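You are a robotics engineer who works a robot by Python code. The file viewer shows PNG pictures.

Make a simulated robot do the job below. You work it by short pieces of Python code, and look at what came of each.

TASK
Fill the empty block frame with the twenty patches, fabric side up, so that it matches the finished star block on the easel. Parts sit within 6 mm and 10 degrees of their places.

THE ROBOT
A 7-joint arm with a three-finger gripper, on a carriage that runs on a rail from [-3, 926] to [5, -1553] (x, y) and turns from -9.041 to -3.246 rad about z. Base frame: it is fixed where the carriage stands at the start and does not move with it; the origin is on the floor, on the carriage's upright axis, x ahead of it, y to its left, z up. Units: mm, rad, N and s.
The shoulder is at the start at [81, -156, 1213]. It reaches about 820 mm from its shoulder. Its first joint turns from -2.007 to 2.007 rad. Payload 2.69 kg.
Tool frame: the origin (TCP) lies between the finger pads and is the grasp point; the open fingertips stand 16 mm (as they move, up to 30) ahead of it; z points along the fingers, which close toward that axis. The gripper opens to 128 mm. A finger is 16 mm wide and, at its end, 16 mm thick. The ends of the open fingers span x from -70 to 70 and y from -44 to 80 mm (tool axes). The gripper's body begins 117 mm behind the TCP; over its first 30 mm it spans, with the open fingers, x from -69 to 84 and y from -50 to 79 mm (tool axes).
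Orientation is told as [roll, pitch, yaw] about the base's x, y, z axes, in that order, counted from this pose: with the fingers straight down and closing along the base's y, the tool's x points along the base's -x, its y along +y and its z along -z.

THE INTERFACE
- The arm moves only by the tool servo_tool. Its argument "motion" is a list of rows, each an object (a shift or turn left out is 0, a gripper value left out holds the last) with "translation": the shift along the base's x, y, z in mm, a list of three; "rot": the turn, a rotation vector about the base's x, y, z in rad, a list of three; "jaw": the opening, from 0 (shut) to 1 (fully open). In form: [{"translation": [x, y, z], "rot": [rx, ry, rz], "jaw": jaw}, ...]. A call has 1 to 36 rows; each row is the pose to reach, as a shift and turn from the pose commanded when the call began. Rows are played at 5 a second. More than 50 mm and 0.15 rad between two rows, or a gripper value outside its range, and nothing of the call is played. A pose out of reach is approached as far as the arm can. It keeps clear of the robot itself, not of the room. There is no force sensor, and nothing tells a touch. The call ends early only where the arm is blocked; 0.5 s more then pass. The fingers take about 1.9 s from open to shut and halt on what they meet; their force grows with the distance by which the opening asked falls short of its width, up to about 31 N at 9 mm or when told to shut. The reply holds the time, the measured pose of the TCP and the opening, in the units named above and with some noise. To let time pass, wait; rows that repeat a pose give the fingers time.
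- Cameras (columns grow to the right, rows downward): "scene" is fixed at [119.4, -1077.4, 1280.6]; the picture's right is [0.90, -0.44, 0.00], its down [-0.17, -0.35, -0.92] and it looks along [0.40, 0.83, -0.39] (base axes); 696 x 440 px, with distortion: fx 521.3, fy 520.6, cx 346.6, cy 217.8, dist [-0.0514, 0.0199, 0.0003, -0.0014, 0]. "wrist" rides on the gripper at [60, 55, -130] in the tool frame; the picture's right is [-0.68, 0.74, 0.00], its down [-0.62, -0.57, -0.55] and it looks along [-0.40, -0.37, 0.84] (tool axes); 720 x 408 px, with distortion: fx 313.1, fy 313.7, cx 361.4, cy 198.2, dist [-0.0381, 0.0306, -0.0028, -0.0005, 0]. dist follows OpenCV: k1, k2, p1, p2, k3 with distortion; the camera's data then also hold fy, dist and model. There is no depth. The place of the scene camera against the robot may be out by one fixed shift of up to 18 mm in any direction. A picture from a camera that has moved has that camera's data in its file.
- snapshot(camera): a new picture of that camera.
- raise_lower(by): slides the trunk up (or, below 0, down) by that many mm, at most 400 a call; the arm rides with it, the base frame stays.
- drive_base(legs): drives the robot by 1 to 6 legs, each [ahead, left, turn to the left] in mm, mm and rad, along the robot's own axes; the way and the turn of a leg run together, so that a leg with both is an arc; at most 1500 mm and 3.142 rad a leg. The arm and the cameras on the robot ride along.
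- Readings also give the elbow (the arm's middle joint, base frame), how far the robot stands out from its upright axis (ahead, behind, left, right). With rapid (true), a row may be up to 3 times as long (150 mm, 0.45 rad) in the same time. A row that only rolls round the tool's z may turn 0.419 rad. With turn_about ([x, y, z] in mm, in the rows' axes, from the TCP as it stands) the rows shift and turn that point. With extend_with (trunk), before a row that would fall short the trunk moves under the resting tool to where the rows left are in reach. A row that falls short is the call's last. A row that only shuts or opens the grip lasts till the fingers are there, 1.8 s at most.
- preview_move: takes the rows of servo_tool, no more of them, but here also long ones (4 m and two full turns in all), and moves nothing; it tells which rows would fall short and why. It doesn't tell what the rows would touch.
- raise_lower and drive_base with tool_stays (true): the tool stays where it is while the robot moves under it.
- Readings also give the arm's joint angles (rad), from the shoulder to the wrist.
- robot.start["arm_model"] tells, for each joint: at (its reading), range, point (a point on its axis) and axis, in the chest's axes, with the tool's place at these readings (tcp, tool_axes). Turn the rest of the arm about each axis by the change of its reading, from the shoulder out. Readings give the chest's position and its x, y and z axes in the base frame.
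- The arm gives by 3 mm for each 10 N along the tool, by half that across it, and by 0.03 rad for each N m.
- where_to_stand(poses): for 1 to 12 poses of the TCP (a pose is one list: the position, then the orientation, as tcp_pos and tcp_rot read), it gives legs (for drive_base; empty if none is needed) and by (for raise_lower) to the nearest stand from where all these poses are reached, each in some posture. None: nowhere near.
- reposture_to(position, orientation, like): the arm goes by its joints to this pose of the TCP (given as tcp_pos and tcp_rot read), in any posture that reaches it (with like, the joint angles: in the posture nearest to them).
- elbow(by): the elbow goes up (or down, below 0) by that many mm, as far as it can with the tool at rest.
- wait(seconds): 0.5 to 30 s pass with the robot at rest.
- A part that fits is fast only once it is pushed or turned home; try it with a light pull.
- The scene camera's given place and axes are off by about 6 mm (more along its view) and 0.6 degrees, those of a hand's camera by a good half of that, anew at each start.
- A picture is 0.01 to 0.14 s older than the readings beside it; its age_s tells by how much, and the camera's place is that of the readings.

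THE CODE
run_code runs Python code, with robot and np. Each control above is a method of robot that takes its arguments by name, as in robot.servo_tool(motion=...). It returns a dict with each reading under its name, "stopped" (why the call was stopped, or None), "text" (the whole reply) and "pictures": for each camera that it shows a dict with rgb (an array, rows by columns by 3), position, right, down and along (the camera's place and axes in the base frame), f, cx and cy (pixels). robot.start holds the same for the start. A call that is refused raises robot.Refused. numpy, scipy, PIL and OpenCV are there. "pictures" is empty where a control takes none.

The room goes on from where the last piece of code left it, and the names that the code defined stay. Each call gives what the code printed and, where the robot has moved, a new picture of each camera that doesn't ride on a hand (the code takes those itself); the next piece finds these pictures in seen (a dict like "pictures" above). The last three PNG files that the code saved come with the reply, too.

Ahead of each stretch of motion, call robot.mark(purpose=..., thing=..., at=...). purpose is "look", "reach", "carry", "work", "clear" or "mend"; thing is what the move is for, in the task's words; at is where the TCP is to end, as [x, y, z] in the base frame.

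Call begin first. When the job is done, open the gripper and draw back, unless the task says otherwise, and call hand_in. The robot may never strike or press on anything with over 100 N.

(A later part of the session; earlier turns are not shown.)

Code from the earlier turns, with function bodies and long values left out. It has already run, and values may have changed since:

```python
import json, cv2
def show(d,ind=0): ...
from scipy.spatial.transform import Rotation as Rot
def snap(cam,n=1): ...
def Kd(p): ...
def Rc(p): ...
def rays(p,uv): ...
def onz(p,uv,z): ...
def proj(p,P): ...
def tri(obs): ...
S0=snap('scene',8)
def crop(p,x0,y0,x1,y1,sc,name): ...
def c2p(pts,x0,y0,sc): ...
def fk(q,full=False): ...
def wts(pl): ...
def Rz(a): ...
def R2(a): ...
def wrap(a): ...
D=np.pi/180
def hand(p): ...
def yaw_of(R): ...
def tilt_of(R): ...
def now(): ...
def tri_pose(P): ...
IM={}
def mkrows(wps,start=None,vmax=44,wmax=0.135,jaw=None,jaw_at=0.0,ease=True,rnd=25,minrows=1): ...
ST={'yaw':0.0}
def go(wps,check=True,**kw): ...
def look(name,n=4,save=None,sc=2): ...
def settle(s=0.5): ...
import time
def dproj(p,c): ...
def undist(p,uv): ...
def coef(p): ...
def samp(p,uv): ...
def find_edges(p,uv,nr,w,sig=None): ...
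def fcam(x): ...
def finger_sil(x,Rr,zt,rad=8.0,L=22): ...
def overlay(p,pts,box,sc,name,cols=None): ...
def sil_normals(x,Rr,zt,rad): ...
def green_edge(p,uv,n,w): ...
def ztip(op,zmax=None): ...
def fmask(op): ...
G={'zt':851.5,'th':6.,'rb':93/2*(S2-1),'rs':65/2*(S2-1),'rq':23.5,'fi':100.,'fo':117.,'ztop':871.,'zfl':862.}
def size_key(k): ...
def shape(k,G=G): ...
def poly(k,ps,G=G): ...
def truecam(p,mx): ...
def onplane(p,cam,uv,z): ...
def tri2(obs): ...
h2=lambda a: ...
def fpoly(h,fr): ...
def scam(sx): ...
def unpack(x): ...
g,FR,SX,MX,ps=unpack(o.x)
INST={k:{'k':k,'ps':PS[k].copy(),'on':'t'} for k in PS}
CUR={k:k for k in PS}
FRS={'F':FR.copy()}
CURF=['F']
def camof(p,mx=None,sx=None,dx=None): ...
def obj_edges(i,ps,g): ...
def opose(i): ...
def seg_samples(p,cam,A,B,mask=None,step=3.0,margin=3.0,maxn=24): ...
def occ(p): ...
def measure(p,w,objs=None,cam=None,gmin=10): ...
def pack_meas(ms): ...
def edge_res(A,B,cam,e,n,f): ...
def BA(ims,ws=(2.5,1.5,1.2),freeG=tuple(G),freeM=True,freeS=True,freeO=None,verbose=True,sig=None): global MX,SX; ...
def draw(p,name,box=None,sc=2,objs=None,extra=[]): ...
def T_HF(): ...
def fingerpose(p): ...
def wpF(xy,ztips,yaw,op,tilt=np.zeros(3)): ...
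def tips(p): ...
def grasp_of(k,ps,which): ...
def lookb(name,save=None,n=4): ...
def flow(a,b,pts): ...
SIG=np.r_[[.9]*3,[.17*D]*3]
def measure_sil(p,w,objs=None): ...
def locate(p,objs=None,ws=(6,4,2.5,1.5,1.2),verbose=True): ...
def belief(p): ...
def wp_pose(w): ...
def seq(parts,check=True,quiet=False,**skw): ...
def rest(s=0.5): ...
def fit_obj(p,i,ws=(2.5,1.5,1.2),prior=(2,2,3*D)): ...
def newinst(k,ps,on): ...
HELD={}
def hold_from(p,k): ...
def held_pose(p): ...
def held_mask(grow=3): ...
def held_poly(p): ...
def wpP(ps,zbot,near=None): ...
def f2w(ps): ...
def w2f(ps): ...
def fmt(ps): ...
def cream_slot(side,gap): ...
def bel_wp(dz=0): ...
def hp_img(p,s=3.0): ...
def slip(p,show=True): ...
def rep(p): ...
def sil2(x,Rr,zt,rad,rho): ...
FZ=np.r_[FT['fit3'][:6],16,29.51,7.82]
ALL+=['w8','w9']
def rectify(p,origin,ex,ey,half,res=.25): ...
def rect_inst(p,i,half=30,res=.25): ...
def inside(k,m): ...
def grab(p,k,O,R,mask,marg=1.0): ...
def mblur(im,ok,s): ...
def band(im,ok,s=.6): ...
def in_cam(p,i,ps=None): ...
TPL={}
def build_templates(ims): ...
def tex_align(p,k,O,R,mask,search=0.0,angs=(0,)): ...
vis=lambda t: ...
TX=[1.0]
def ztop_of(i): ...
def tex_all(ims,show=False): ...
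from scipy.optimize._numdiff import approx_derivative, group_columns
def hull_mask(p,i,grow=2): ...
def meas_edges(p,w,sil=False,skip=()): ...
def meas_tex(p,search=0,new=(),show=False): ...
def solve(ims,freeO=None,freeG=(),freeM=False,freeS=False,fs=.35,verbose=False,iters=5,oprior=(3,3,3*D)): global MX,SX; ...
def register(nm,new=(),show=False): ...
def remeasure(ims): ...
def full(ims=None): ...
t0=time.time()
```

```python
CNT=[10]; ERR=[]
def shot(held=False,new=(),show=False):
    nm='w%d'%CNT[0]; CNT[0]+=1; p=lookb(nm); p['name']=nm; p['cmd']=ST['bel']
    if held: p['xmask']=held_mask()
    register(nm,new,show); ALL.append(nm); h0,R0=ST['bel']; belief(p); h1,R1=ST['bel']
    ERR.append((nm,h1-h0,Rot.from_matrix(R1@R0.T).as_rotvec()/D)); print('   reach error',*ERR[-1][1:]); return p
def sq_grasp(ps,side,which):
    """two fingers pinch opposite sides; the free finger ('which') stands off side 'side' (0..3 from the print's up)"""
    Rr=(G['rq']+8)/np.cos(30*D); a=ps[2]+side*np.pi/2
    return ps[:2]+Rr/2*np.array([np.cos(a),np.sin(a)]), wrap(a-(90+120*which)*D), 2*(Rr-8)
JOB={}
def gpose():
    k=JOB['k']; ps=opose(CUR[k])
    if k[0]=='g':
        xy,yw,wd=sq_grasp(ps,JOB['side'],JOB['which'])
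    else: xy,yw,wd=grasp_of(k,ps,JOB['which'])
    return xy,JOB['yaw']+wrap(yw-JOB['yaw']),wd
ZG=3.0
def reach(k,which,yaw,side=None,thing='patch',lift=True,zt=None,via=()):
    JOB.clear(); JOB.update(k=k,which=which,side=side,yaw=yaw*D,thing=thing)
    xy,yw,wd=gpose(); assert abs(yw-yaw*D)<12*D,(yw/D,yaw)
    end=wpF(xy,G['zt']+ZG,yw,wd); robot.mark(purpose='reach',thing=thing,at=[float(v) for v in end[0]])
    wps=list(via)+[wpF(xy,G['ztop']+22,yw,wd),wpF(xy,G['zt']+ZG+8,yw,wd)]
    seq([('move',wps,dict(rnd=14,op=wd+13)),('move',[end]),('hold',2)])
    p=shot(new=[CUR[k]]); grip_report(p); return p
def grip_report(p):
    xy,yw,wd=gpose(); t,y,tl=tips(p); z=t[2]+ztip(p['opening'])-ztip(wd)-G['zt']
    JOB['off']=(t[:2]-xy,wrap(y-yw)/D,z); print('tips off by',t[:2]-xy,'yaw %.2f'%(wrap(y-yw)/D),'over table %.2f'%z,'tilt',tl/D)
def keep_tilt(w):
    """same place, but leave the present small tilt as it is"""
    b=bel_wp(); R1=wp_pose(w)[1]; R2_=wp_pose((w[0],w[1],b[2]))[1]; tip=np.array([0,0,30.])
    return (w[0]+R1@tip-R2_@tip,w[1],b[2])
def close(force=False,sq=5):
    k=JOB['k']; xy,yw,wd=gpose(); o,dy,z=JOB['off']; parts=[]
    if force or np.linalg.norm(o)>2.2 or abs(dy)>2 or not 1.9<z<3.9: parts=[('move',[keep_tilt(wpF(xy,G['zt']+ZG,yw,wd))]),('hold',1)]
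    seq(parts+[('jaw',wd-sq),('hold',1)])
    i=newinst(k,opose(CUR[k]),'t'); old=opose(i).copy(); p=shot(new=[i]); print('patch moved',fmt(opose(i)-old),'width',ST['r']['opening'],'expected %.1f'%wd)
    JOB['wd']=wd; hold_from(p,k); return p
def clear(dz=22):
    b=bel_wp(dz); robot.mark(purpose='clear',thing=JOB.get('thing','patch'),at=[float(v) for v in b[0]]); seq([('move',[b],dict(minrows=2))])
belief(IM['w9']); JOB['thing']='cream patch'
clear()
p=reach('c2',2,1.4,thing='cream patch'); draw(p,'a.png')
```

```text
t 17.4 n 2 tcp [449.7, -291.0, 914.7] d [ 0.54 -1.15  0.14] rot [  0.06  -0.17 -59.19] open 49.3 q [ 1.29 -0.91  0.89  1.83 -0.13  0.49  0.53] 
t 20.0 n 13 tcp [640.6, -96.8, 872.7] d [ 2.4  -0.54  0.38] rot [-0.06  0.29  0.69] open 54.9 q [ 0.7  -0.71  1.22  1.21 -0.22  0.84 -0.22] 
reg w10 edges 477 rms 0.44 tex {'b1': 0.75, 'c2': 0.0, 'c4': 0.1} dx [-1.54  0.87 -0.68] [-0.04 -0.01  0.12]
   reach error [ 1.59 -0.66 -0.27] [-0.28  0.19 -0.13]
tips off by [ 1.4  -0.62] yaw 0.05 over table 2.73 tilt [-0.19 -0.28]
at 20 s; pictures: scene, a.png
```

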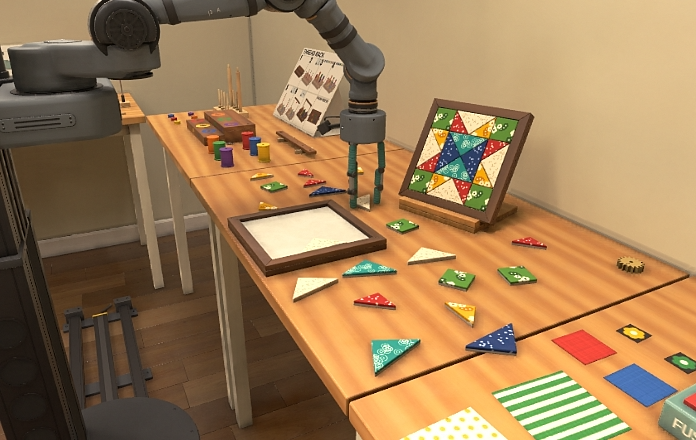

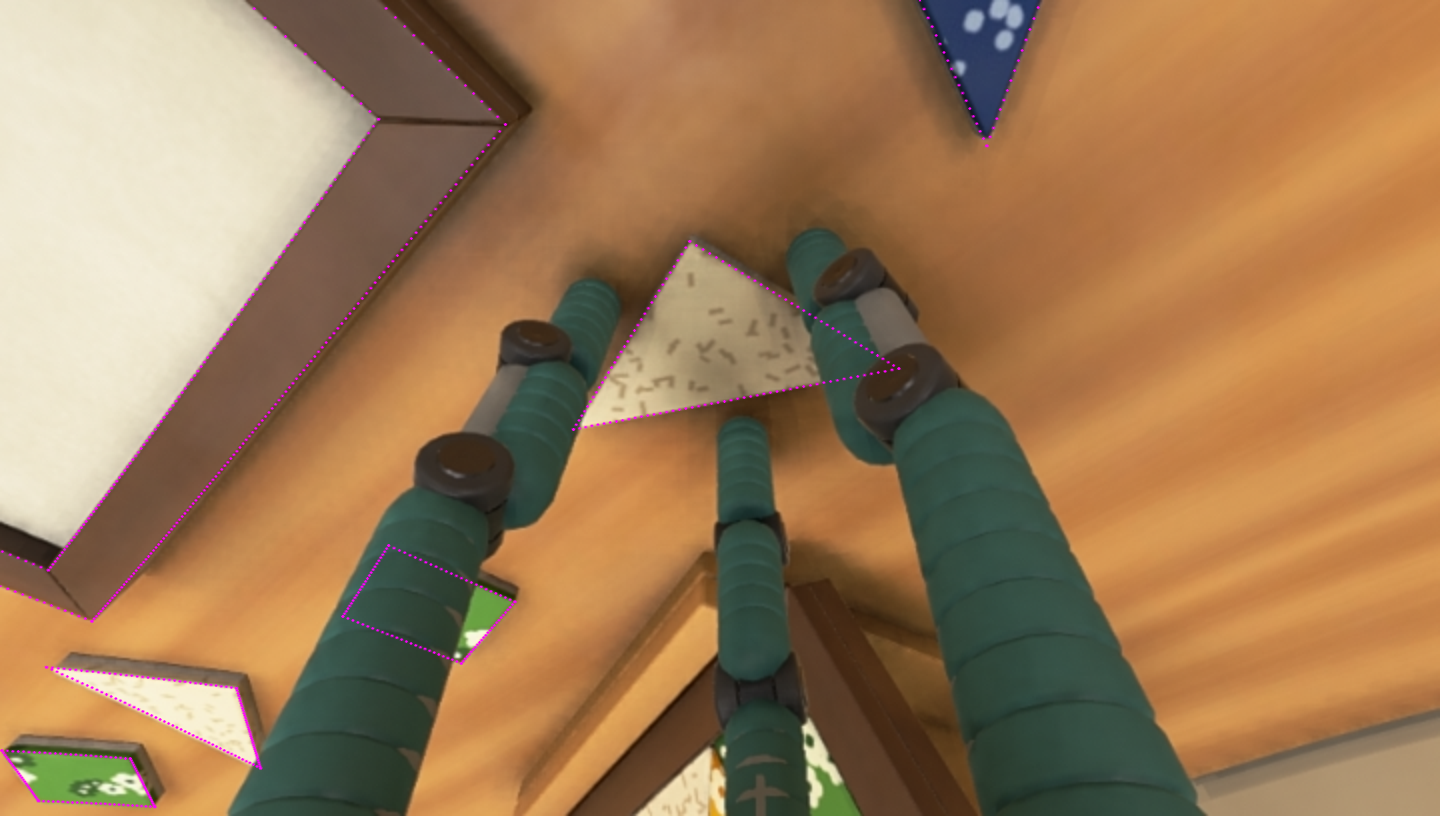

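```python
def carry(entry,turn,hover=4.0,via=(),lift=None):
    tg=f2w(entry); near=ST['yaw']+turn*D; w=wpP(tg,G['ztop']+hover,near); assert abs(w[1]-near)<15*D,(w[1]/D,near/D)
    robot.mark(purpose='carry',thing=JOB['thing'],at=[float(v) for v in w[0]-[0,0,hover+2]])
    up=lift or (G['ztop']+24-G['zt'])
    seq([('move',[bel_wp(up)]+list(via)+[wpP(tg,G['ztop']+hover+18,near),wpP(tg,G['ztop']+hover+5,near)],dict(rnd=14)),('move',[w]),('hold',2)])
    p=shot(held=True); slip(p); rep(p); return p
p=close()
p=carry(cream_slot('left',2.0),119); print(fmt(cream_slot('left',2.0))); draw(p,'a.png',extra=[held_poly(p)])
```

```text
t 21.0 n 2 tcp [640.5, -97.0, 872.7] d [ 0.71 -0.08  0.65] rot [-0.06  0.29  0.69] open 41.5 q [ 0.7  -0.71  1.22  1.21 -0.22  0.84 -0.22] 
reg w11 edges 459 rms 0.44 tex {'b1': 0.73, 'c2_1': 0.01, 'c4': 0.09} dx [-1.68  0.73 -0.5 ] [-0.03 -0.05  0.11]
   reach error [-0.21 -0.24  0.3 ] [ 0.02 -0.06 -0.03]
patch moved (1.32, -0.91, -1.20 deg) width 41.5 expected 41.8
patch bottom is 3.03 under the fingertips
t 25.5 n 21 tcp [445.0, -131.3, 899.3] d [-1.86  0.06  1.42] rot [  0.06   0.17 122.21] open 41.5 q [ 1.26 -1.31  0.9   1.99 -0.08  0.29 -2.15] 
reg w12 edges 366 rms 0.26 tex {'y4': 0.14} dx [-1.66  1.24 -0.48] [0.16 0.19 0.04]
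   reach error [-1.22  0.98  0.32] [0.22 0.3  0.26]
slip px [ 0.02 -0.  ] 0.02 deg corr 0.94 n 3226
held in frame (-1.33, 79.72, -89.74 deg) bottom over rim 4.32 tips over rim 7.35 tilt [ 0.3  -0.22]
(0.00, 78.62, -90.00 deg)
at 26 s; pictures: scene, a.png
```

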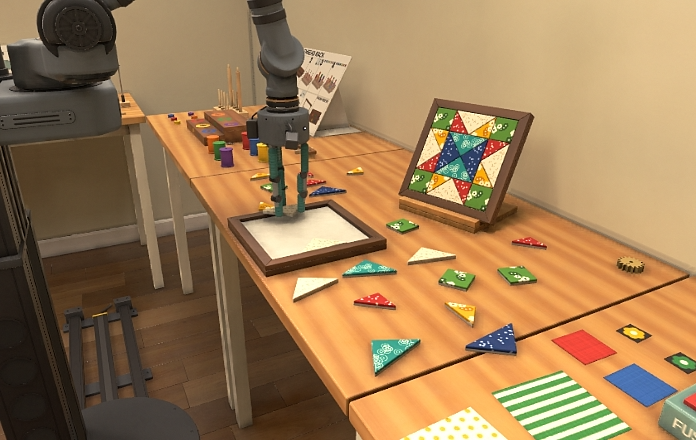

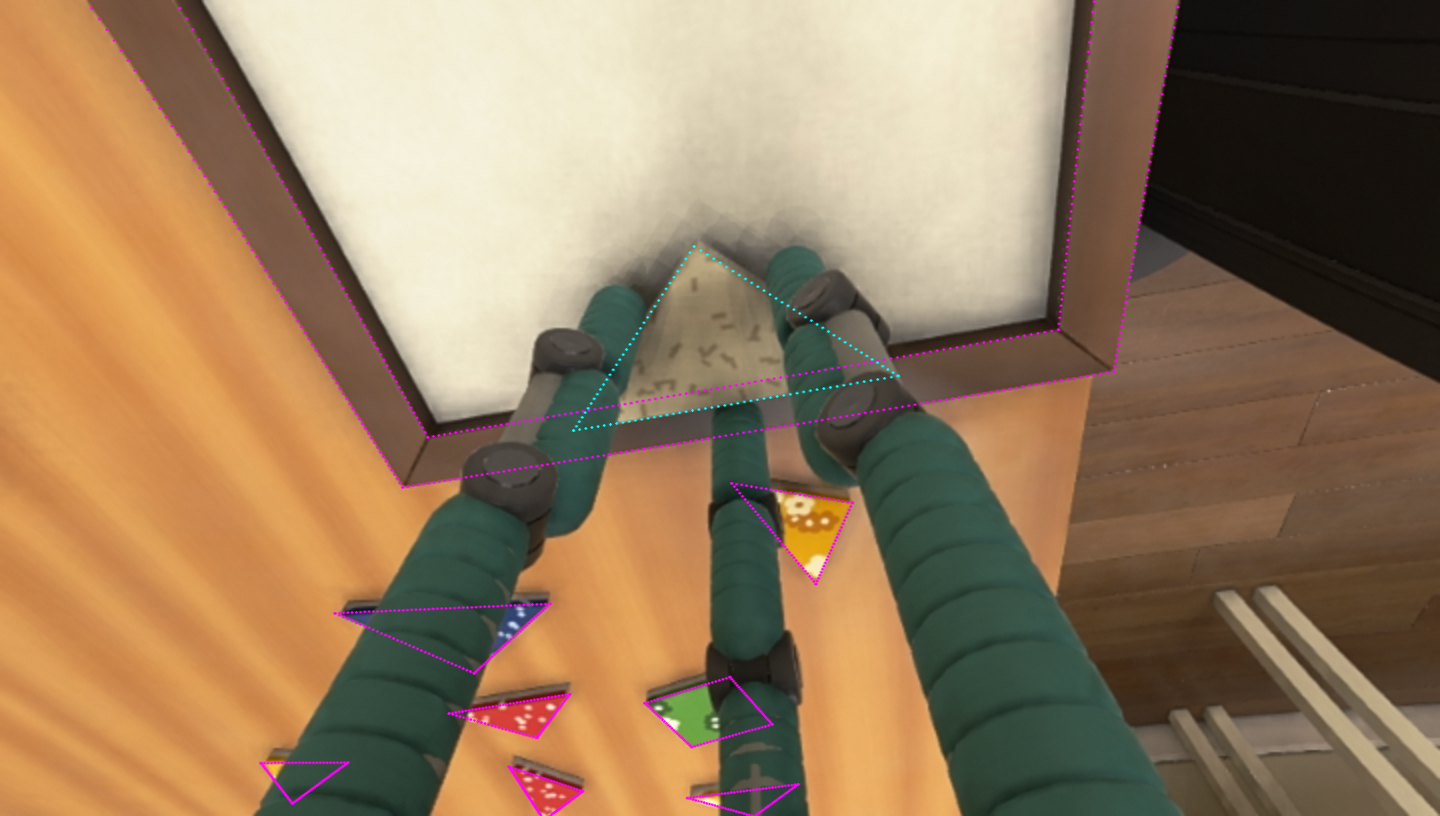

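```python
def hold_from(p,k,i=None):
    i=i or CUR[k]; c,R=camof(p); ps=opose(i); P=np.r_[ps[:2],(G['zt'] if INST[i]['on']=='t' else G['zfl'])+G['th']]
    HELD.clear(); HELD.update(k=k,i=i,t=R.T@(P-c),R=R.T@Rz(ps[2]),img=p,under=tips(p)[0][2]-(P[2]-G['th'])); CUR[k]=None
    print('patch bottom is %.2f under the fingertips'%HELD['under'])
HELD['i']='c2_1'
def refresh(tpl=True):
    full()
    if tpl: build_templates(ALL); remeasure(ALL[-8:])
    if HELD and CUR[HELD['k']] is None: hold_from(HELD['img'],HELD['k'],HELD['i'])
    belief(IM[ALL[-1]])
def lower(entry,final,clr=0.8):
    zb=G['ztop']+clr-HELD['under']; parts=[]
    if entry is not None: parts=[('move',[keep_tilt(wpP(f2w(entry),G['ztop']+.5))]),('move',[keep_tilt(wpP(f2w(entry),zb))])]
    seq(parts+[('move',[keep_tilt(wpP(f2w(final),zb))]),('hold',2)])
    p=shot(held=True); slip(p); JOB['at']=rep(p); print('  wanted',fmt(final)); return p
refresh(); remeasure(ALL); full(); refresh(False); rep(IM['w12'])
p=lower(cream_slot('left',1.8),cream_slot('left',0.4)); draw(p,'a.png',(150,60,600,270),4,extra=[held_poly(p)])
```

```text
n 8531 edge med 0.126 {'zt': 839.81, 'th': 7.08, 'rb': 20.33, 'rs': 14.09, 'rq': 24.56, 'fi': 100.83, 'fo': 119.46, 'ztop': 861.51, 'zfl': 853.1}
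MX [0.64 2.32 1.05] [-0.25 -0.11  0.08] dx sd [0.79 0.89 0.69 0.05 0.08 0.07]
patch bottom is 3.20 under the fingertips
n 8546 edge med 0.126 {'zt': 839.84, 'th': 7.08, 'rb': 20.35, 'rs': 14.09, 'rq': 24.57, 'fi': 100.85, 'fo': 119.47, 'ztop': 861.55, 'zfl': 853.14}
MX [0.53 2.36 0.98] [-0.25 -0.11  0.08] dx sd [0.76 0.87 0.69 0.05 0.08 0.07]
n 8546 edge med 0.126 {'zt': 839.85, 'th': 7.08, 'rb': 20.35, 'rs': 14.09, 'rq': 24.57, 'fi': 100.85, 'fo': 119.47, 'ztop': 861.56, 'zfl': 853.14}
MX [0.47 2.38 0.97] [-0.25 -0.11  0.08] dx sd [0.76 0.87 0.69 0.05 0.08 0.07]
patch bottom is 3.28 under the fingertips
held in frame (-1.26, 79.80, -89.86 deg) bottom over rim 3.90 tips over rim 7.18 tilt [ 0.2  -0.18]
t 26.6 n 5 tcp [448.1, -131.5, 891.5] d [-0.38 -0.97 -0.42] rot [ -0.11   0.11 122.04] open 41.5 q [ 1.26 -1.31  0.92  1.98 -0.07  0.27 -2.14] 
reg w13 edges 364 rms 0.28 tex {'y4': 0.07} dx [-0.    0.4   0.92] [ 0.1   0.07 -0.05]
   reach error [ 0.43  0.18 -0.35] [ 0.04 -0.09  0.01]
slip px [ 0.01 -0.  ] 0.02 deg corr 0.95 n 3226
held in frame (0.48, 80.28, -89.99 deg) bottom over rim -2.82 tips over rim 0.45 tilt [ 0.11 -0.22]
  wanted (0.00, 80.10, -90.00 deg)
at 27 s; pictures: scene, a.png
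```

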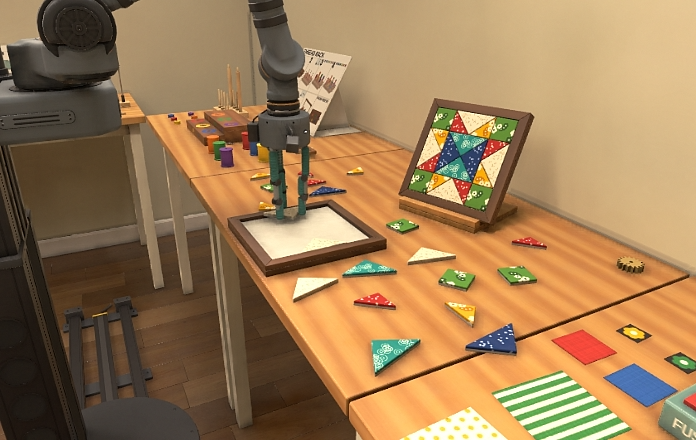

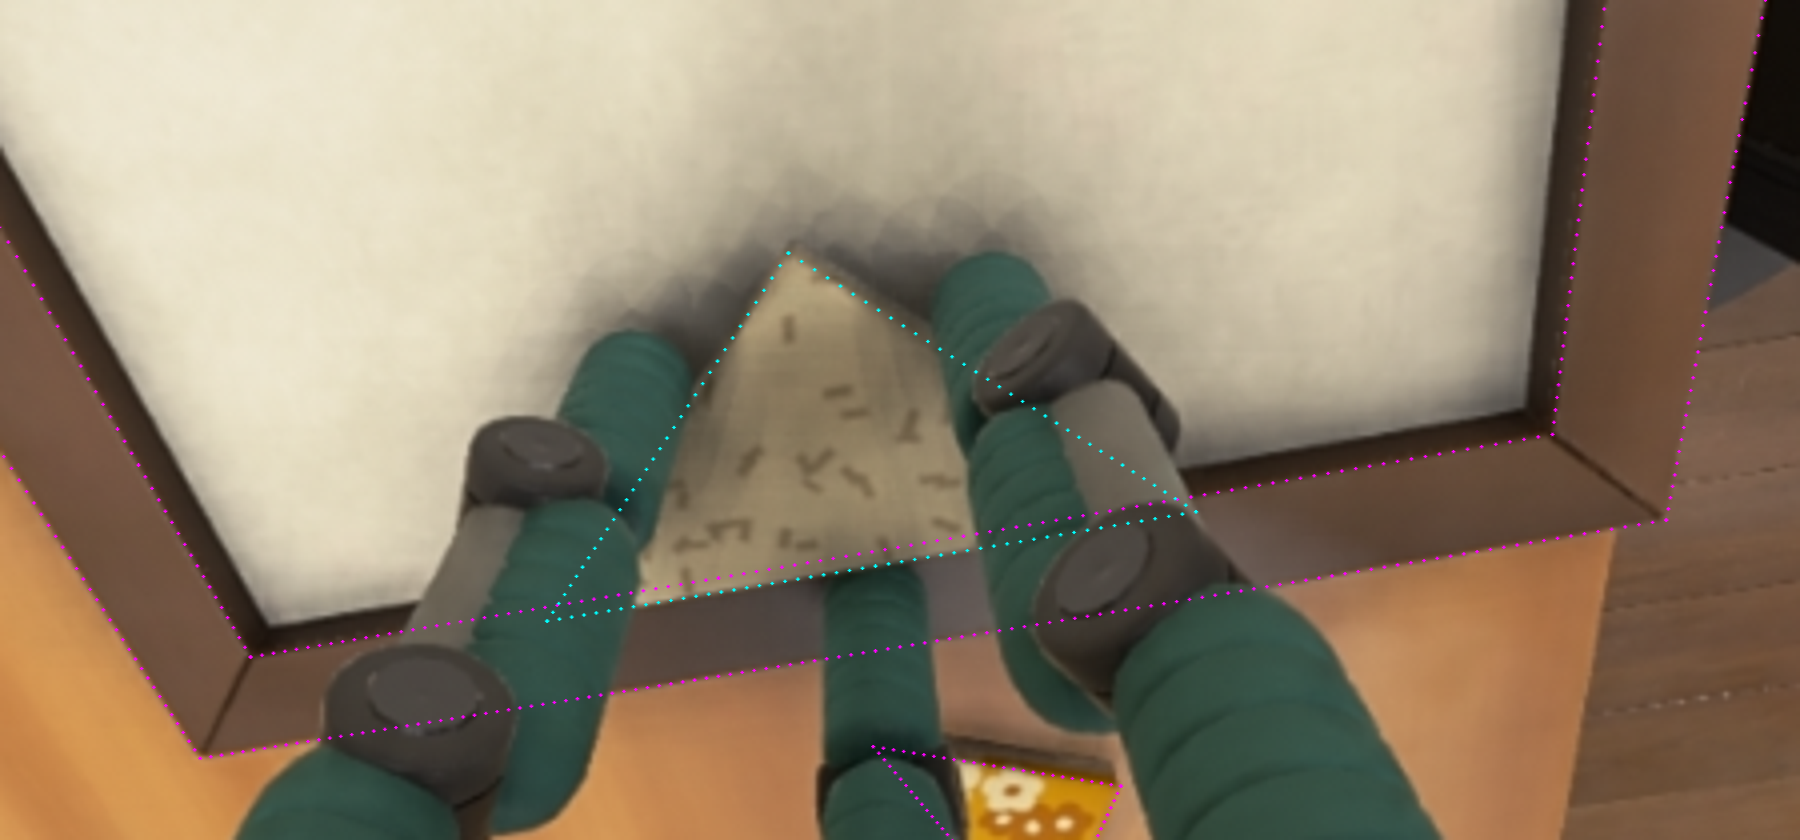

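```python
from scipy.spatial import ConvexHull
def pdist(P,q):
    d=[];ins=True
    for j in range(len(P)):
        a,b=P[j],P[(j+1)%len(P)]; e=b-a; t=np.clip((q-a)@e/(e@e),0,1); d.append(np.linalg.norm(a+t*e-q)); ins&=(e[0]*(q-a)[1]-e[1]*(q-a)[0])>0
    return -min(d) if ins else min(d)
def finger_clear(k,which,side=None,extra=13):
    ps=opose(CUR[k]); xy,yw,wd=sq_grasp(ps,side,which) if k[0]=='g' else grasp_of(k,ps,which); out=[]
    for a in (90,210,330):
        q=xy+((wd+extra)/2+8)*np.array([np.cos(yw+a*D),np.sin(yw+a*D)])
        c=[(pdist(poly(j,opose(i)),q)-8,j) for j,i in CUR.items() if i and j!=k and INST[i]['on']=='t']+[(pdist(fpoly(G['fo'],FRS[CURF[0]]),q)-8,'F')]
        out.append(min(c))
    return round(yw/D,1),[(round(float(a),1),b) for a,b in out]
def release(dz=24,dop=8):
    k=HELD['k']; b=bel_wp(dz); robot.mark(purpose='clear',thing=JOB['thing'],at=[float(v) for v in b[0]])
    seq([('jaw',ST['r']['opening']+dop),('hold',1),('move',[b],dict(minrows=2)),('hold',1)])
    i=newinst(k,f2w(JOB['at']),'f'); p=shot(new=[i]); ps=w2f(opose(i)); print('PLACED',i,fmt(ps),'drift',fmt(ps-JOB['at'])); return p
p=release(); draw(p,'a.png')
for s in range(4): print(s,finger_clear('g1',2,s))
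```

```text
t 28.0 n 5 tcp [446.8, -130.0, 916.6] d [-2.1   0.34  1.03] rot [ -0.11   0.11 122.04] open 49.8 q [ 1.25 -1.31  0.84  2.01 -0.09  0.33 -2.15] 
reg w14 edges 391 rms 0.29 tex {'c2_2': 0.0, 'y4': 0.06} dx [-0.41  0.08 -0.  ] [ 0.07 -0.03  0.01]
   reach error [-1.07  0.51 -0.09] [-0.   -0.08 -0.01]
PLACED c2_2 (-0.05, 80.05, -89.98 deg) drift (-0.53, -0.23, 0.02 deg)
0 (np.float64(137.1), [(74.3, 'y4'), (39.1, 'r2'), (17.6, 'y1')])
1 (np.float64(-132.9), [(43.9, 'r2'), (40.8, 'y1'), (64.9, 'y4')])
2 (np.float64(-42.9), [(44.5, 'r2'), (79.5, 'y4'), (44.3, 'b1')])
3 (np.float64(47.1), [(42.4, 'y1'), (50.3, 'r2'), (28.4, 'r2')])
at 28 s; pictures: scene, a.png
```

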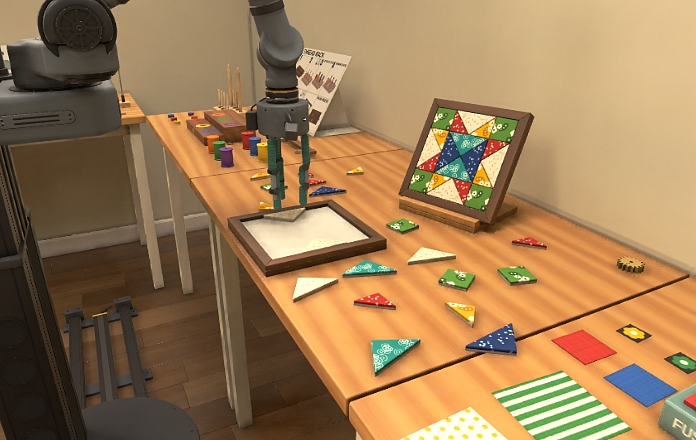

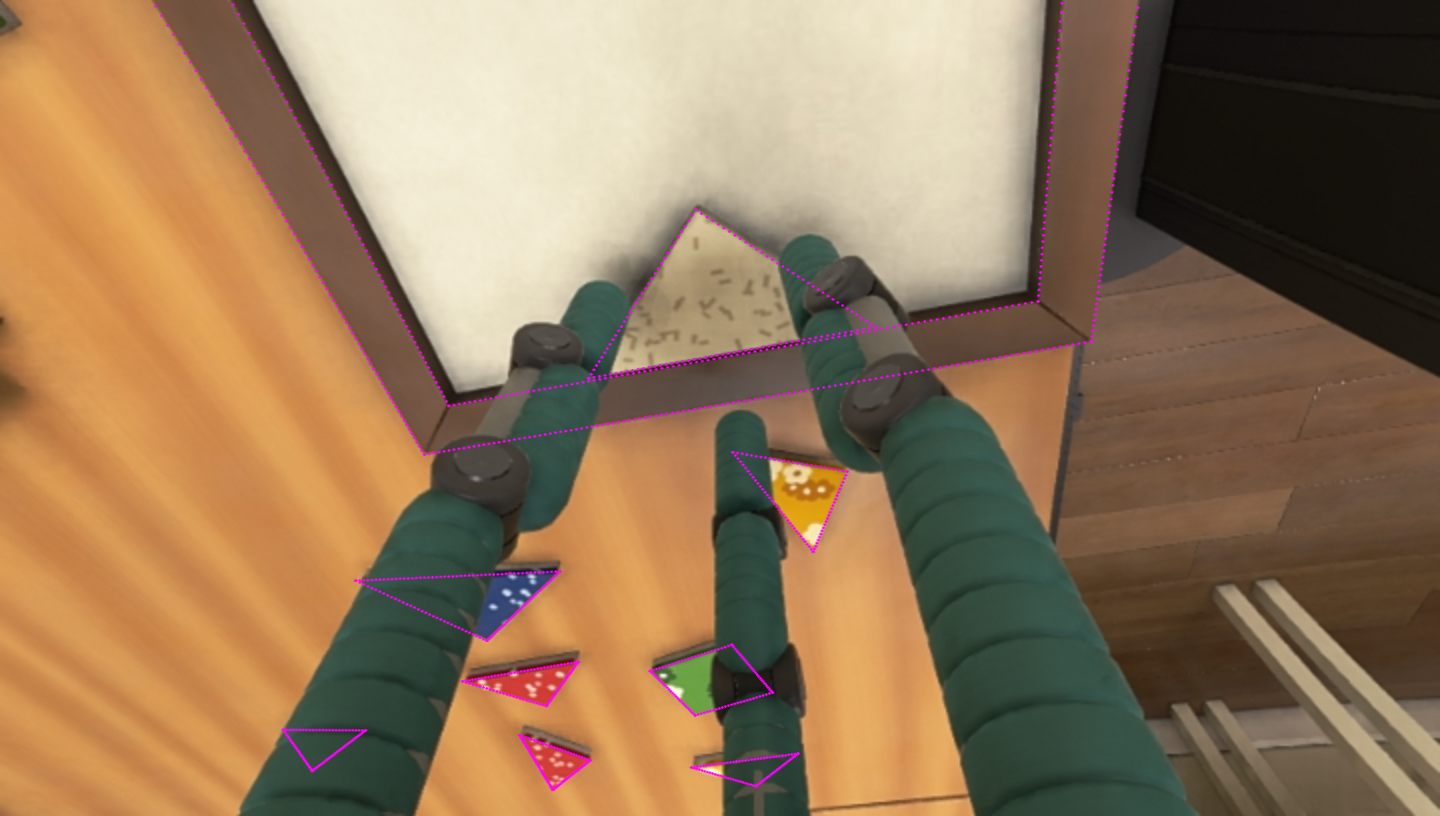

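```python
p=reach('g1',2,137,side=0,thing='green patch'); draw(p,'a.png')
p=close(); draw(p,'b.png',(230,60,500,260),6)
```

```text
t 30.7 n 11 tcp [488.6, 114.1, 870.4] d [-0.34 -1.22 -1.67] rot [  0.06   0.34 136.94] open 71.6 q [ 0.74 -1.36  1.01  1.75 -0.13  0.45 -1.86] 
reg w15 edges 324 rms 0.28 tex {'y1': 0.11, 'r1': 0.03, 'r2': 0.05, 'g1': 0.04} dx [0.76 0.37 1.05] [ 0.06 -0.04 -0.06]
   reach error [ 0.8   0.35 -1.34] [-0.22 -0.16 -0.35]
tips off by [0.95 0.01] yaw -0.26 over table 1.67 tilt [ 0.16 -0.22]
t 32.5 n 4 tcp [487.4, 114.1, 872.1] d [-1.37 -1.57  0.03] rot [  0.23   0.4  137.4 ] open 58.7 q [ 0.74 -1.36  1.    1.75 -0.13  0.45 -1.87] 
reg w16 edges 329 rms 0.32 tex {'y1': 0.09, 'r1': 0.01, 'r2': 0.04, 'g1_1': 0.04} dx [ 0.15 -0.06  0.28] [ 0.1   0.12 -0.13]
   reach error [-0.04  0.07  0.61] [0.06 0.03 0.3 ]
patch moved (0.11, 0.11, 0.06 deg) width 58.7 expected 59.2
patch bottom is 3.59 under the fingertips
at 33 s; pictures: scene, a.png, b.png
```

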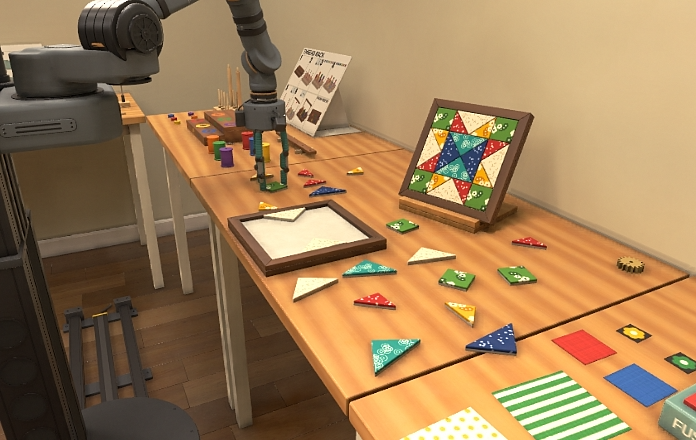

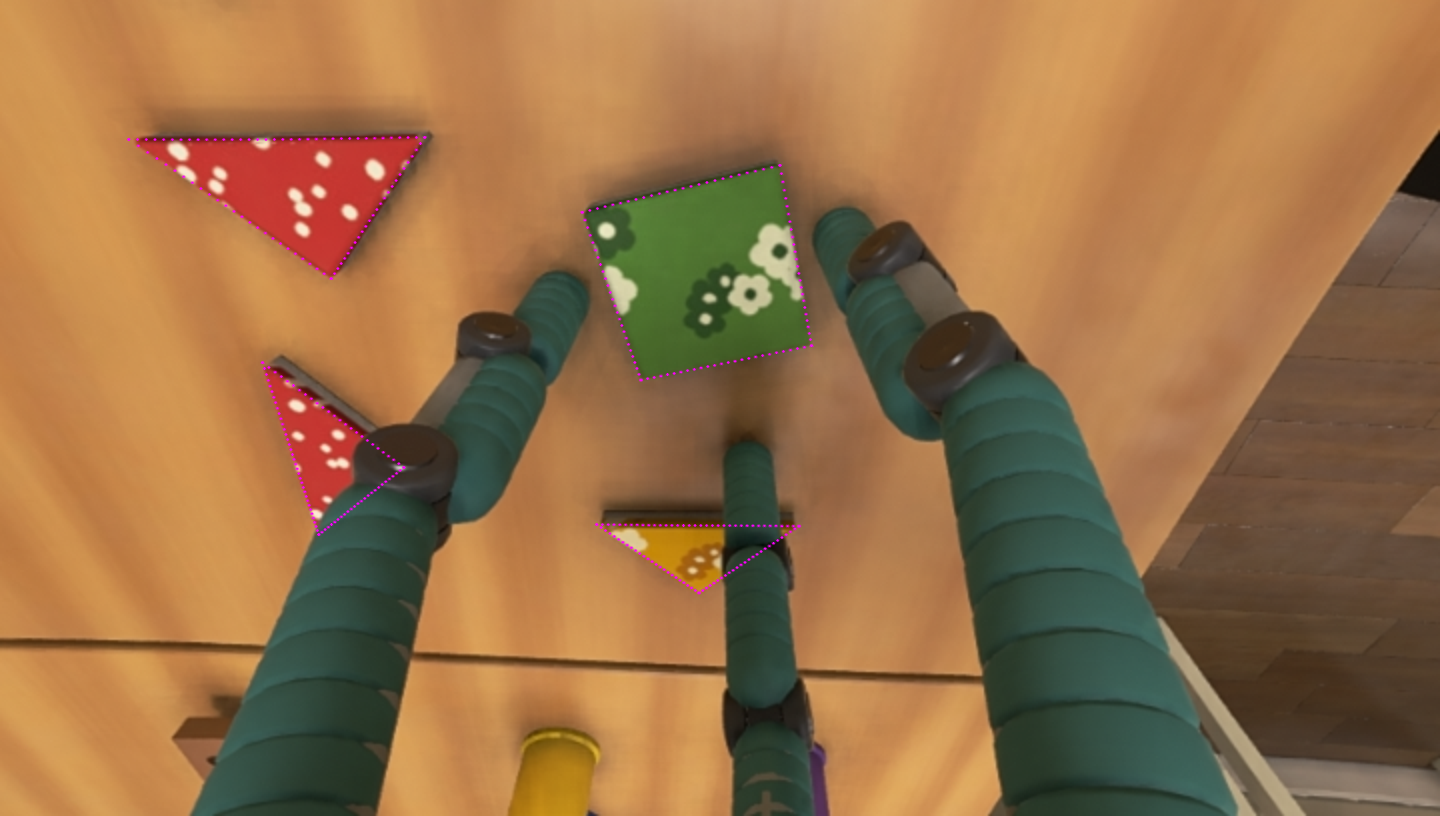

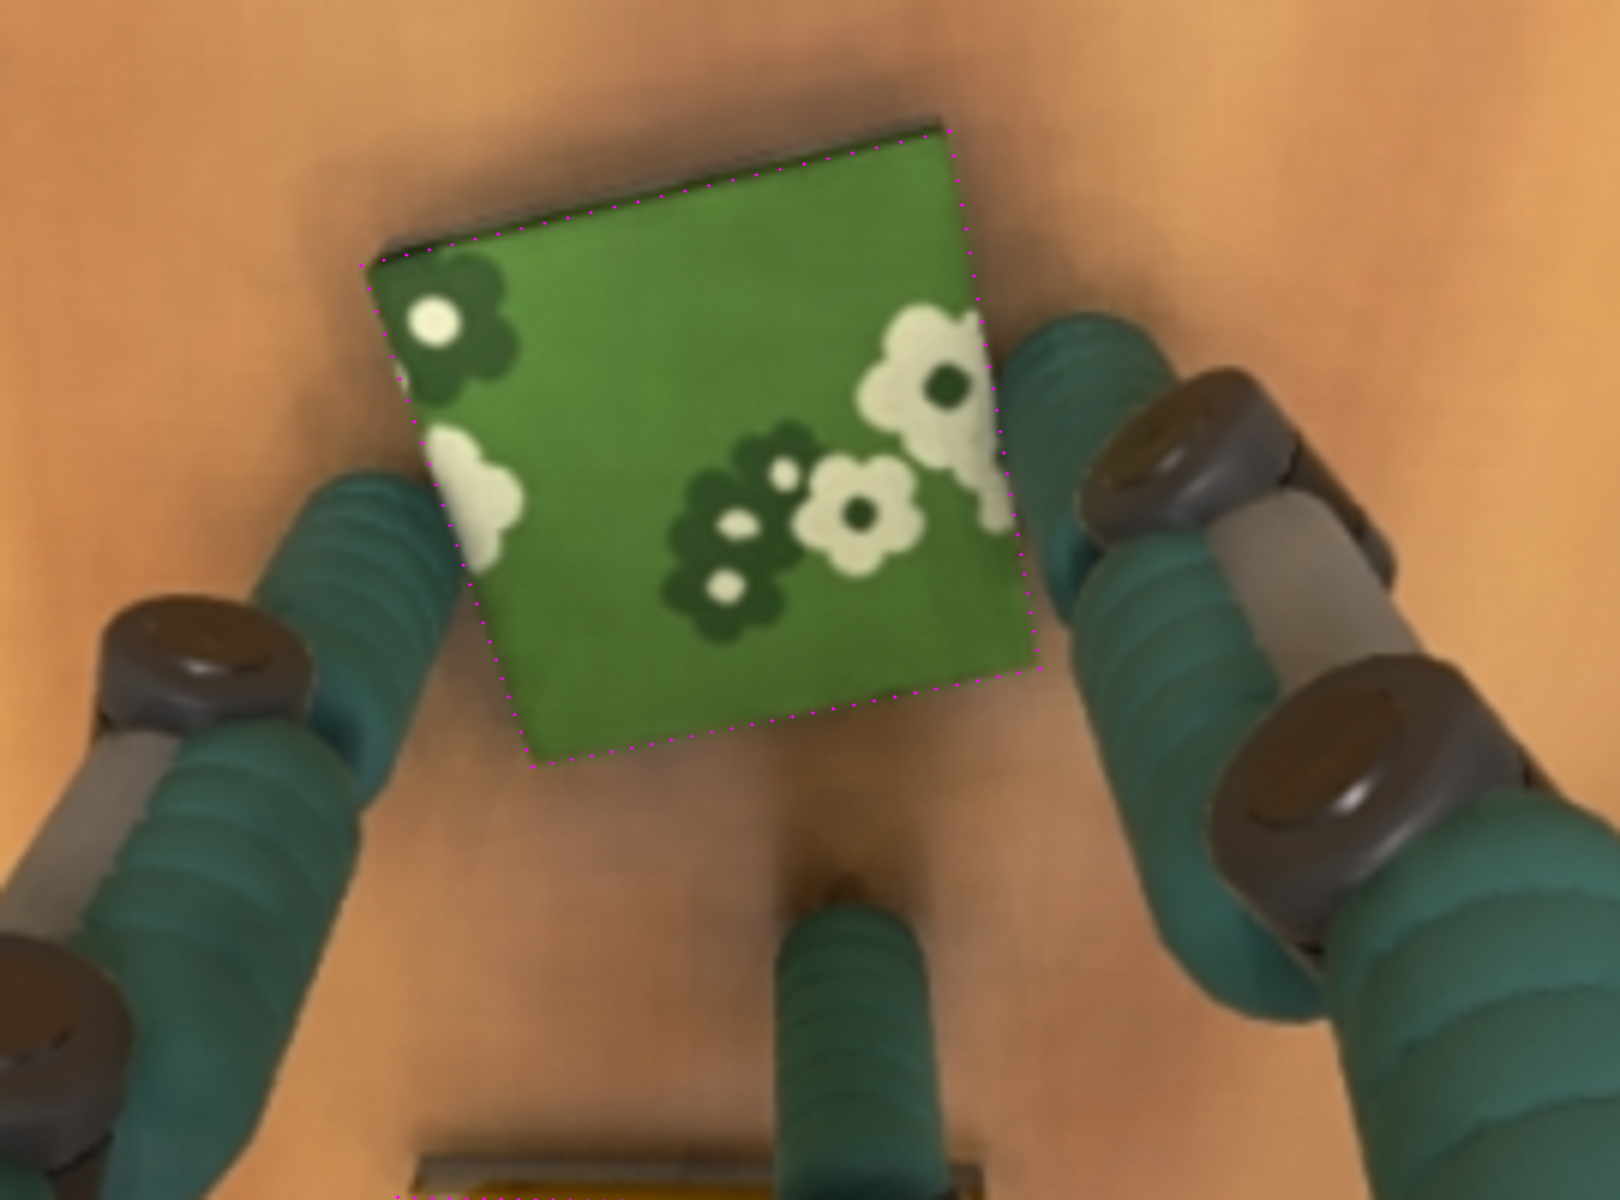

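```python
def green_slot(sx,sy,gx,gy=None):
    gy=gx if gy is None else gy; return np.array([sx*(G['fi']-G['rq']-gx),sy*(G['fi']-G['rq']-gy),0.])
def slip3(p):
    """6-DoF change of the held patch since the grasp, from its print"""
    a=HELD['img']; k=HELD['k']; O=HELD['t']+HELD['R'][:,2]*TX[0]; R=HELD['R']; m=fmask(a['opening'])
    im,ok,mm=grab(a,k,O,R,m); A=band(im,ok); e=cv2.erode(ok.astype(np.uint8),np.ones((7,7),np.uint8))>0
    def f(x):
        im2,_,_=grab(p,k,O+R@x[:3],R@Rot.from_rotvec(x[3:]).as_matrix(),m); B=band(im2,ok)[e]; B=B*np.sqrt((A[e]**2).sum(0)/(B**2).sum(0)); return (B-A[e]).ravel()
    x=np.zeros(6); st=np.r_[[.15]*3,[.005]*3]
    for it in range(4):
        r=f(x); J=np.array([(f(x+st*np.eye(6)[j])-f(x-st*np.eye(6)[j]))/(2*st[j]) for j in range(6)]).T; x=x-np.linalg.lstsq(J,r,rcond=None)[0]
    print('slip3 mm',x[:3],'deg',x[3:]/D); return x
p=carry(green_slot(1,1,2.0),-106); slip3(p); print(fmt(green_slot(1,1,2.0))); draw(p,'a.png',extra=[held_poly(p)])
```

```text
t 36.4 n 19 tcp [543.1, -137.3, 899.4] d [ 1.21 -1.45  1.01] rot [ 0.23  0.29 31.17] open 58.7 q [ 0.99 -0.98  0.95  1.69 -0.15  0.59 -0.71] 
reg w17 edges 614 rms 0.36 tex {'y2': 1.01, 'r2': 0.15, 'c1_2': 0.26, 'b1': 0.09, 'c2_2': 0.05, 'g2': 0.2, 'c4': 0.15} dx [ 0.05  0.89 -0.12] [ 0.03 -0.05 -0.07]
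   reach error [-0.02 -1.82  0.31] [ 0.1  -0.04  0.05]
slip px [ 0.   -0.01] 0.01 deg corr 0.99 n 6758
held in frame (74.26, 72.49, 0.05 deg) bottom over rim 4.30 tips over rim 7.91 tilt [-0.04 -0.1 ]
slip3 mm [-0.02 -0.    0.03] deg [0.34 0.07 0.09]
(74.28, 74.28, 0.00 deg)
at 36 s; pictures: scene, a.png
```

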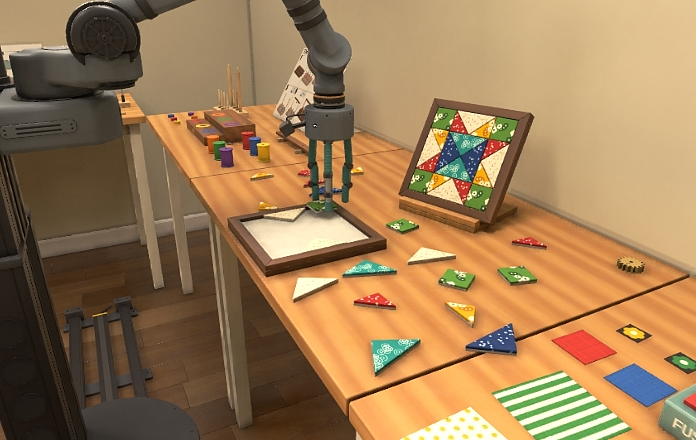

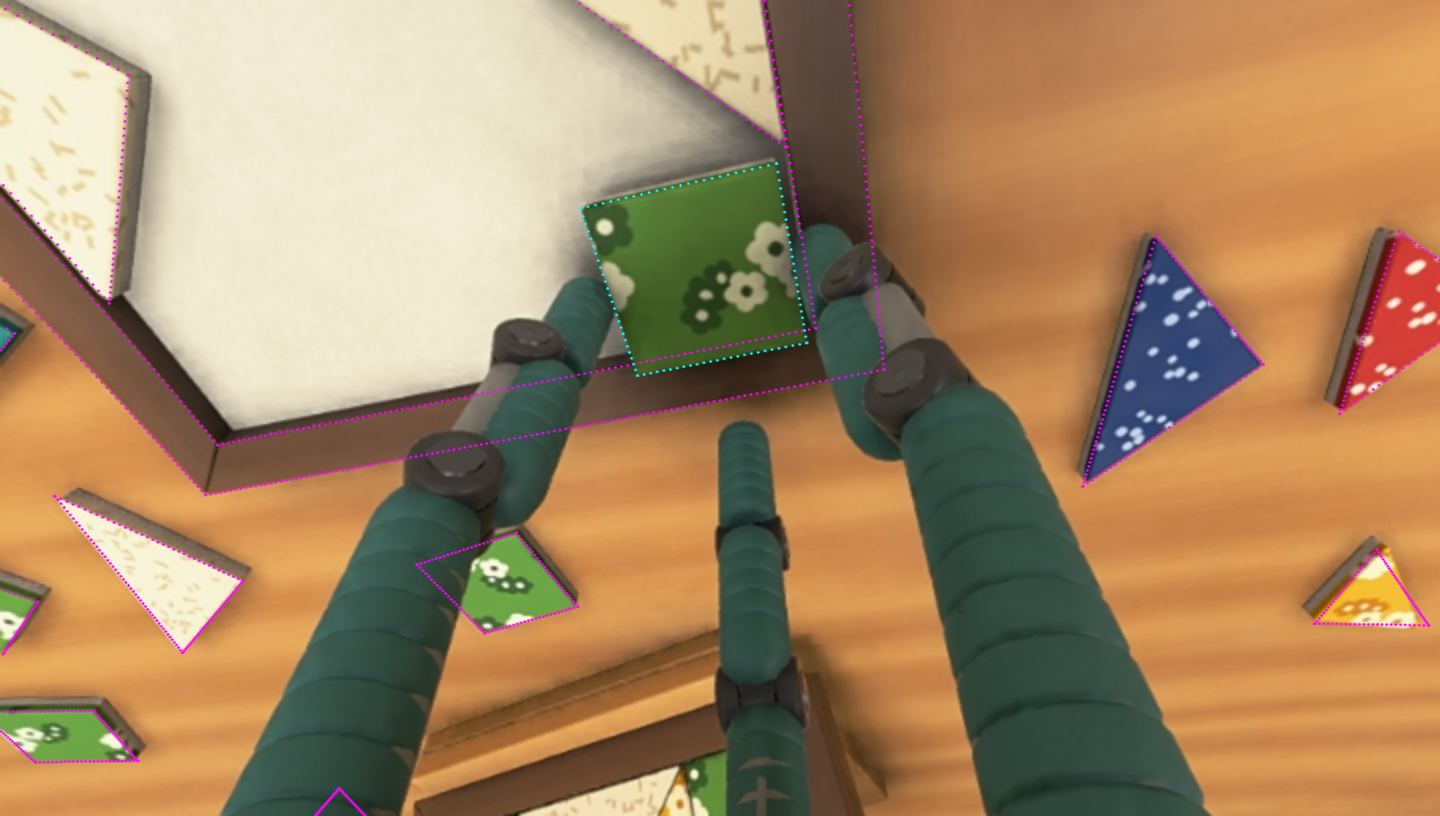

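```python
refresh(); rep(IM[ALL[-1]])
p=lower(green_slot(1,1,1.6),green_slot(1,1,0.4))
def near_ok(final,tol=0.9,ang=0.8):
    d=JOB['at']-final; z=tips(IM[ALL[-1]])[0][2]-G['ztop']
    return np.linalg.norm(d[:2])<tol and abs(wrap(d[2]))<ang*D and 0.1<z and z-HELD['under']<-1.0
if near_ok(green_slot(1,1,0.4)): p=release()
draw(p,'a.png')
```

```text
n 10712 edge med 0.129 {'zt': 839.74, 'th': 7.11, 'rb': 20.34, 'rs': 14.08, 'rq': 24.54, 'fi': 100.86, 'fo': 119.48, 'ztop': 861.51, 'zfl': 853.13}
MX [0.48 2.41 0.96] [-0.23 -0.14  0.09] dx sd [0.66 0.77 0.62 0.05 0.07 0.06]
patch bottom is 3.64 under the fingertips
held in frame (74.26, 72.46, 0.05 deg) bottom over rim 4.25 tips over rim 7.92 tilt [-0.05 -0.08]
t 37.5 n 5 tcp [543.0, -133.3, 893.2] d [-0.44  1.02  1.7 ] rot [ 0.23  0.29 31.17] open 58.7 q [ 0.99 -0.98  0.97  1.68 -0.15  0.58 -0.7 ] 
reg w18 edges 573 rms 0.23 tex {'y2': 0.07, 'r2': 0.07, 'c1_2': 0.07, 'b1': 0.05, 'c2_2': 0.04, 'g2': 0.05, 'c4': 0.05} dx [ 0.5   0.59 -0.16] [-0.03  0.   -0.02]
   reach error [-0.12  0.03  0.26] [-0.03  0.02  0.08]
slip px [-0.   -0.01] 0.01 deg corr 0.99 n 6758
held in frame (75.79, 75.90, 0.08 deg) bottom over rim -2.60 tips over rim 1.06 tilt [-0.03 -0.05]
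  wanted (75.92, 75.92, 0.00 deg)
t 39.1 n 5 tcp [541.1, -131.5, 916.4] d [-2.21  2.79  0.65] rot [ 0.11  0.29 31.17] open 66.8 q [ 0.98 -0.98  0.9   1.71 -0.16  0.63 -0.71] 
reg w19 edges 677 rms 0.27 tex {'y2': 0.09, 'r2': 0.08, 'g1_2': 0.0, 'c1_2': 0.1, 'b1': 0.04, 'c2_2': 0.06, 'g2': 0.04, 'c4': 0.03, 'g3': 0.19} dx [ 0.3  -0.96 -0.84] [-0.07  0.01 -0.07]
   reach error [-0.79  1.47  0.33] [-0.02 -0.08  0.02]
PLACED g1_2 (75.58, 75.71, -0.65 deg) drift (-0.21, -0.20, -0.73 deg)
at 39 s; pictures: scene, a.png
```

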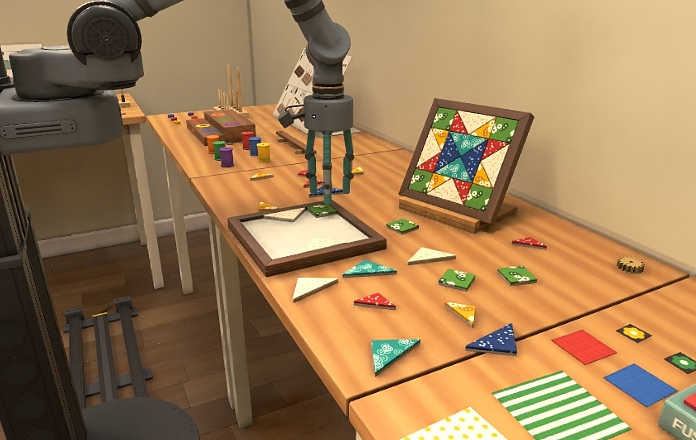

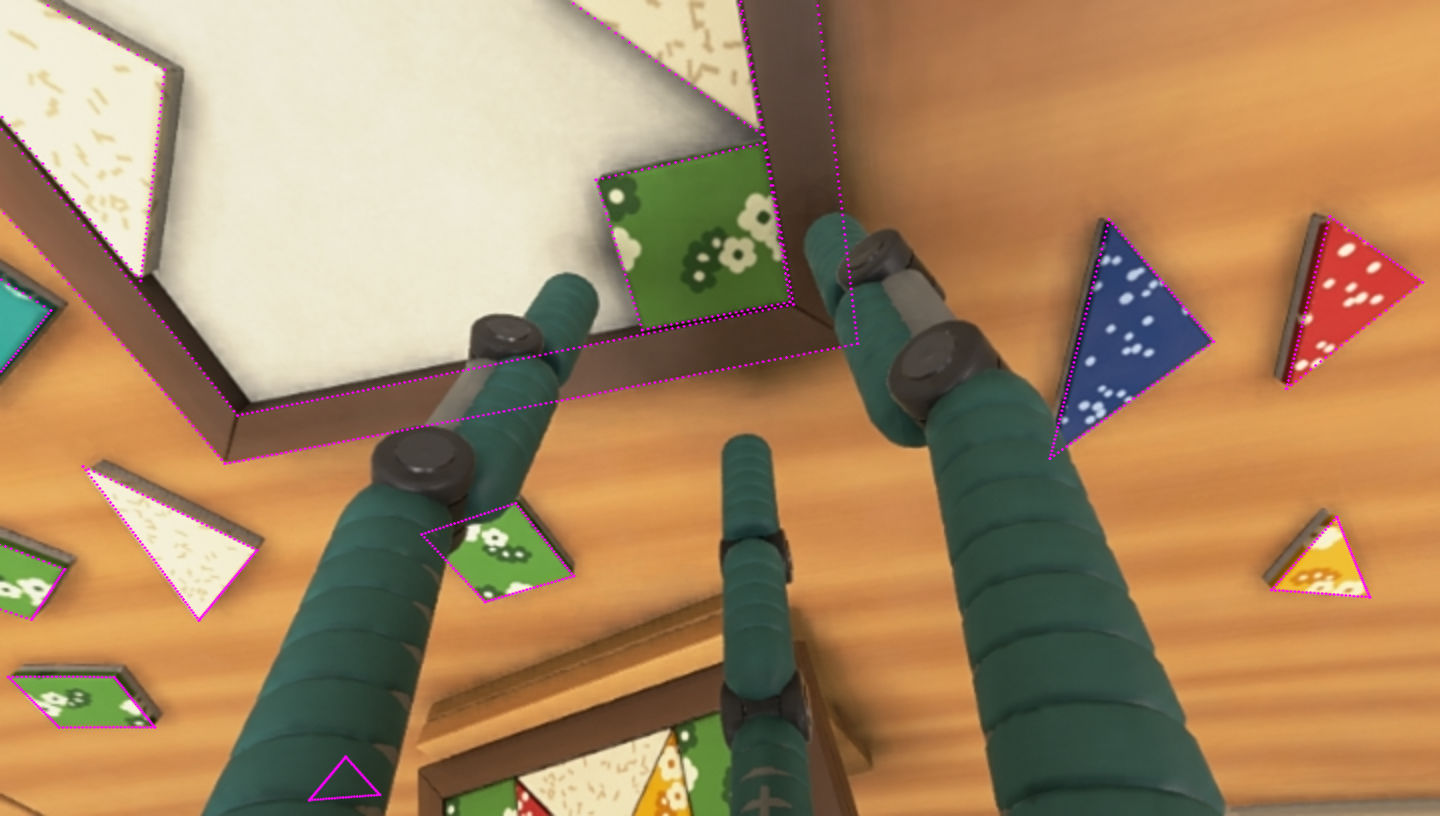

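```python
def tri3(obs):
    A=np.zeros((3,3));b=np.zeros(3)
    for p,uv in obs:
        o,R=camof(p); r=(undist(p,[uv])@R.T)[0]; r/=np.linalg.norm(r); M=np.eye(3)-np.outer(r,r); A+=M; b+=M@o
    return np.linalg.solve(A,b)
EB=onplane(S0,camof(S0),c2p([(100,862),(630,1040),(930,880)],385,85,7),G['zt']); print(EB)
# easel picture frame: same size as the empty one
uv=c2p([(345,93),(1020,198),(735,972),(93,765)],385,85,7); h=G['fo']
ok,rv,tv=cv2.solvePnP(np.array([[-h,h,0],[h,h,0],[h,-h,0],[-h,-h,0.]]),undist(S0,uv)[:,:2].copy(),np.eye(3),None,flags=cv2.SOLVEPNP_IPPE)
c,R=camof(S0); EF=(np.array([[-h,h,0],[h,h,0],[h,-h,0],[-h,-h,0.]])@Rot.from_rotvec(rv.ravel()).as_matrix().T+tv.ravel())@R.T+c; print(EF)
print(tri3([(S0,uv[3]),(IM['w1b'],h2((1183,471)))]))
n=np.cross(EF[3]-EF[0],EF[1]-EF[0]); n/=np.linalg.norm(n); print(n)
for z in (870,950,990,1050): print(z,(np.r_[opose('g2')[:2],z]-EF[0])@n)
print(finger_clear('g2',1,2)); xy,yw,wd=sq_grasp(opose('g2'),2,1)
for a in (90,210,330):
    q=xy+((wd+13)/2+8)*np.array([np.cos(yw+a*D),np.sin(yw+a*D)]); e=EB[1,:2]-EB[0,:2]; print(q,abs(e[0]*(q-EB[0,:2])[1]-e[1]*(q-EB[0,:2])[0])/np.linalg.norm(e)-8)
```

```text
[[ 704.29 -158.5   839.74]
 [ 768.19 -347.03  839.74]
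 [ 936.91 -291.24  839.74]]
[[ 829.97  -92.9  1069.06]
 [ 908.81 -318.48 1067.53]
 [ 796.71 -356.25  859.9 ]
 [ 717.87 -130.67  861.44]]
[ 719.73 -128.9   862.22]
[-0.82 -0.29  0.5 ]
870 95.2886655582941
950 134.88866589747957
990 154.6886660670723
1050 184.3886663214614
(np.float64(70.8), [(36.0, 'F'), (50.3, 'c4'), (111.2, 'F')])
[ 613.   -260.16] 111.09352015561646
[ 662.93 -317.91] 82.34169393935942
[ 687.98 -245.79] 35.470416797056245
at 39 s; pictures: none, as the robot has not moved
```

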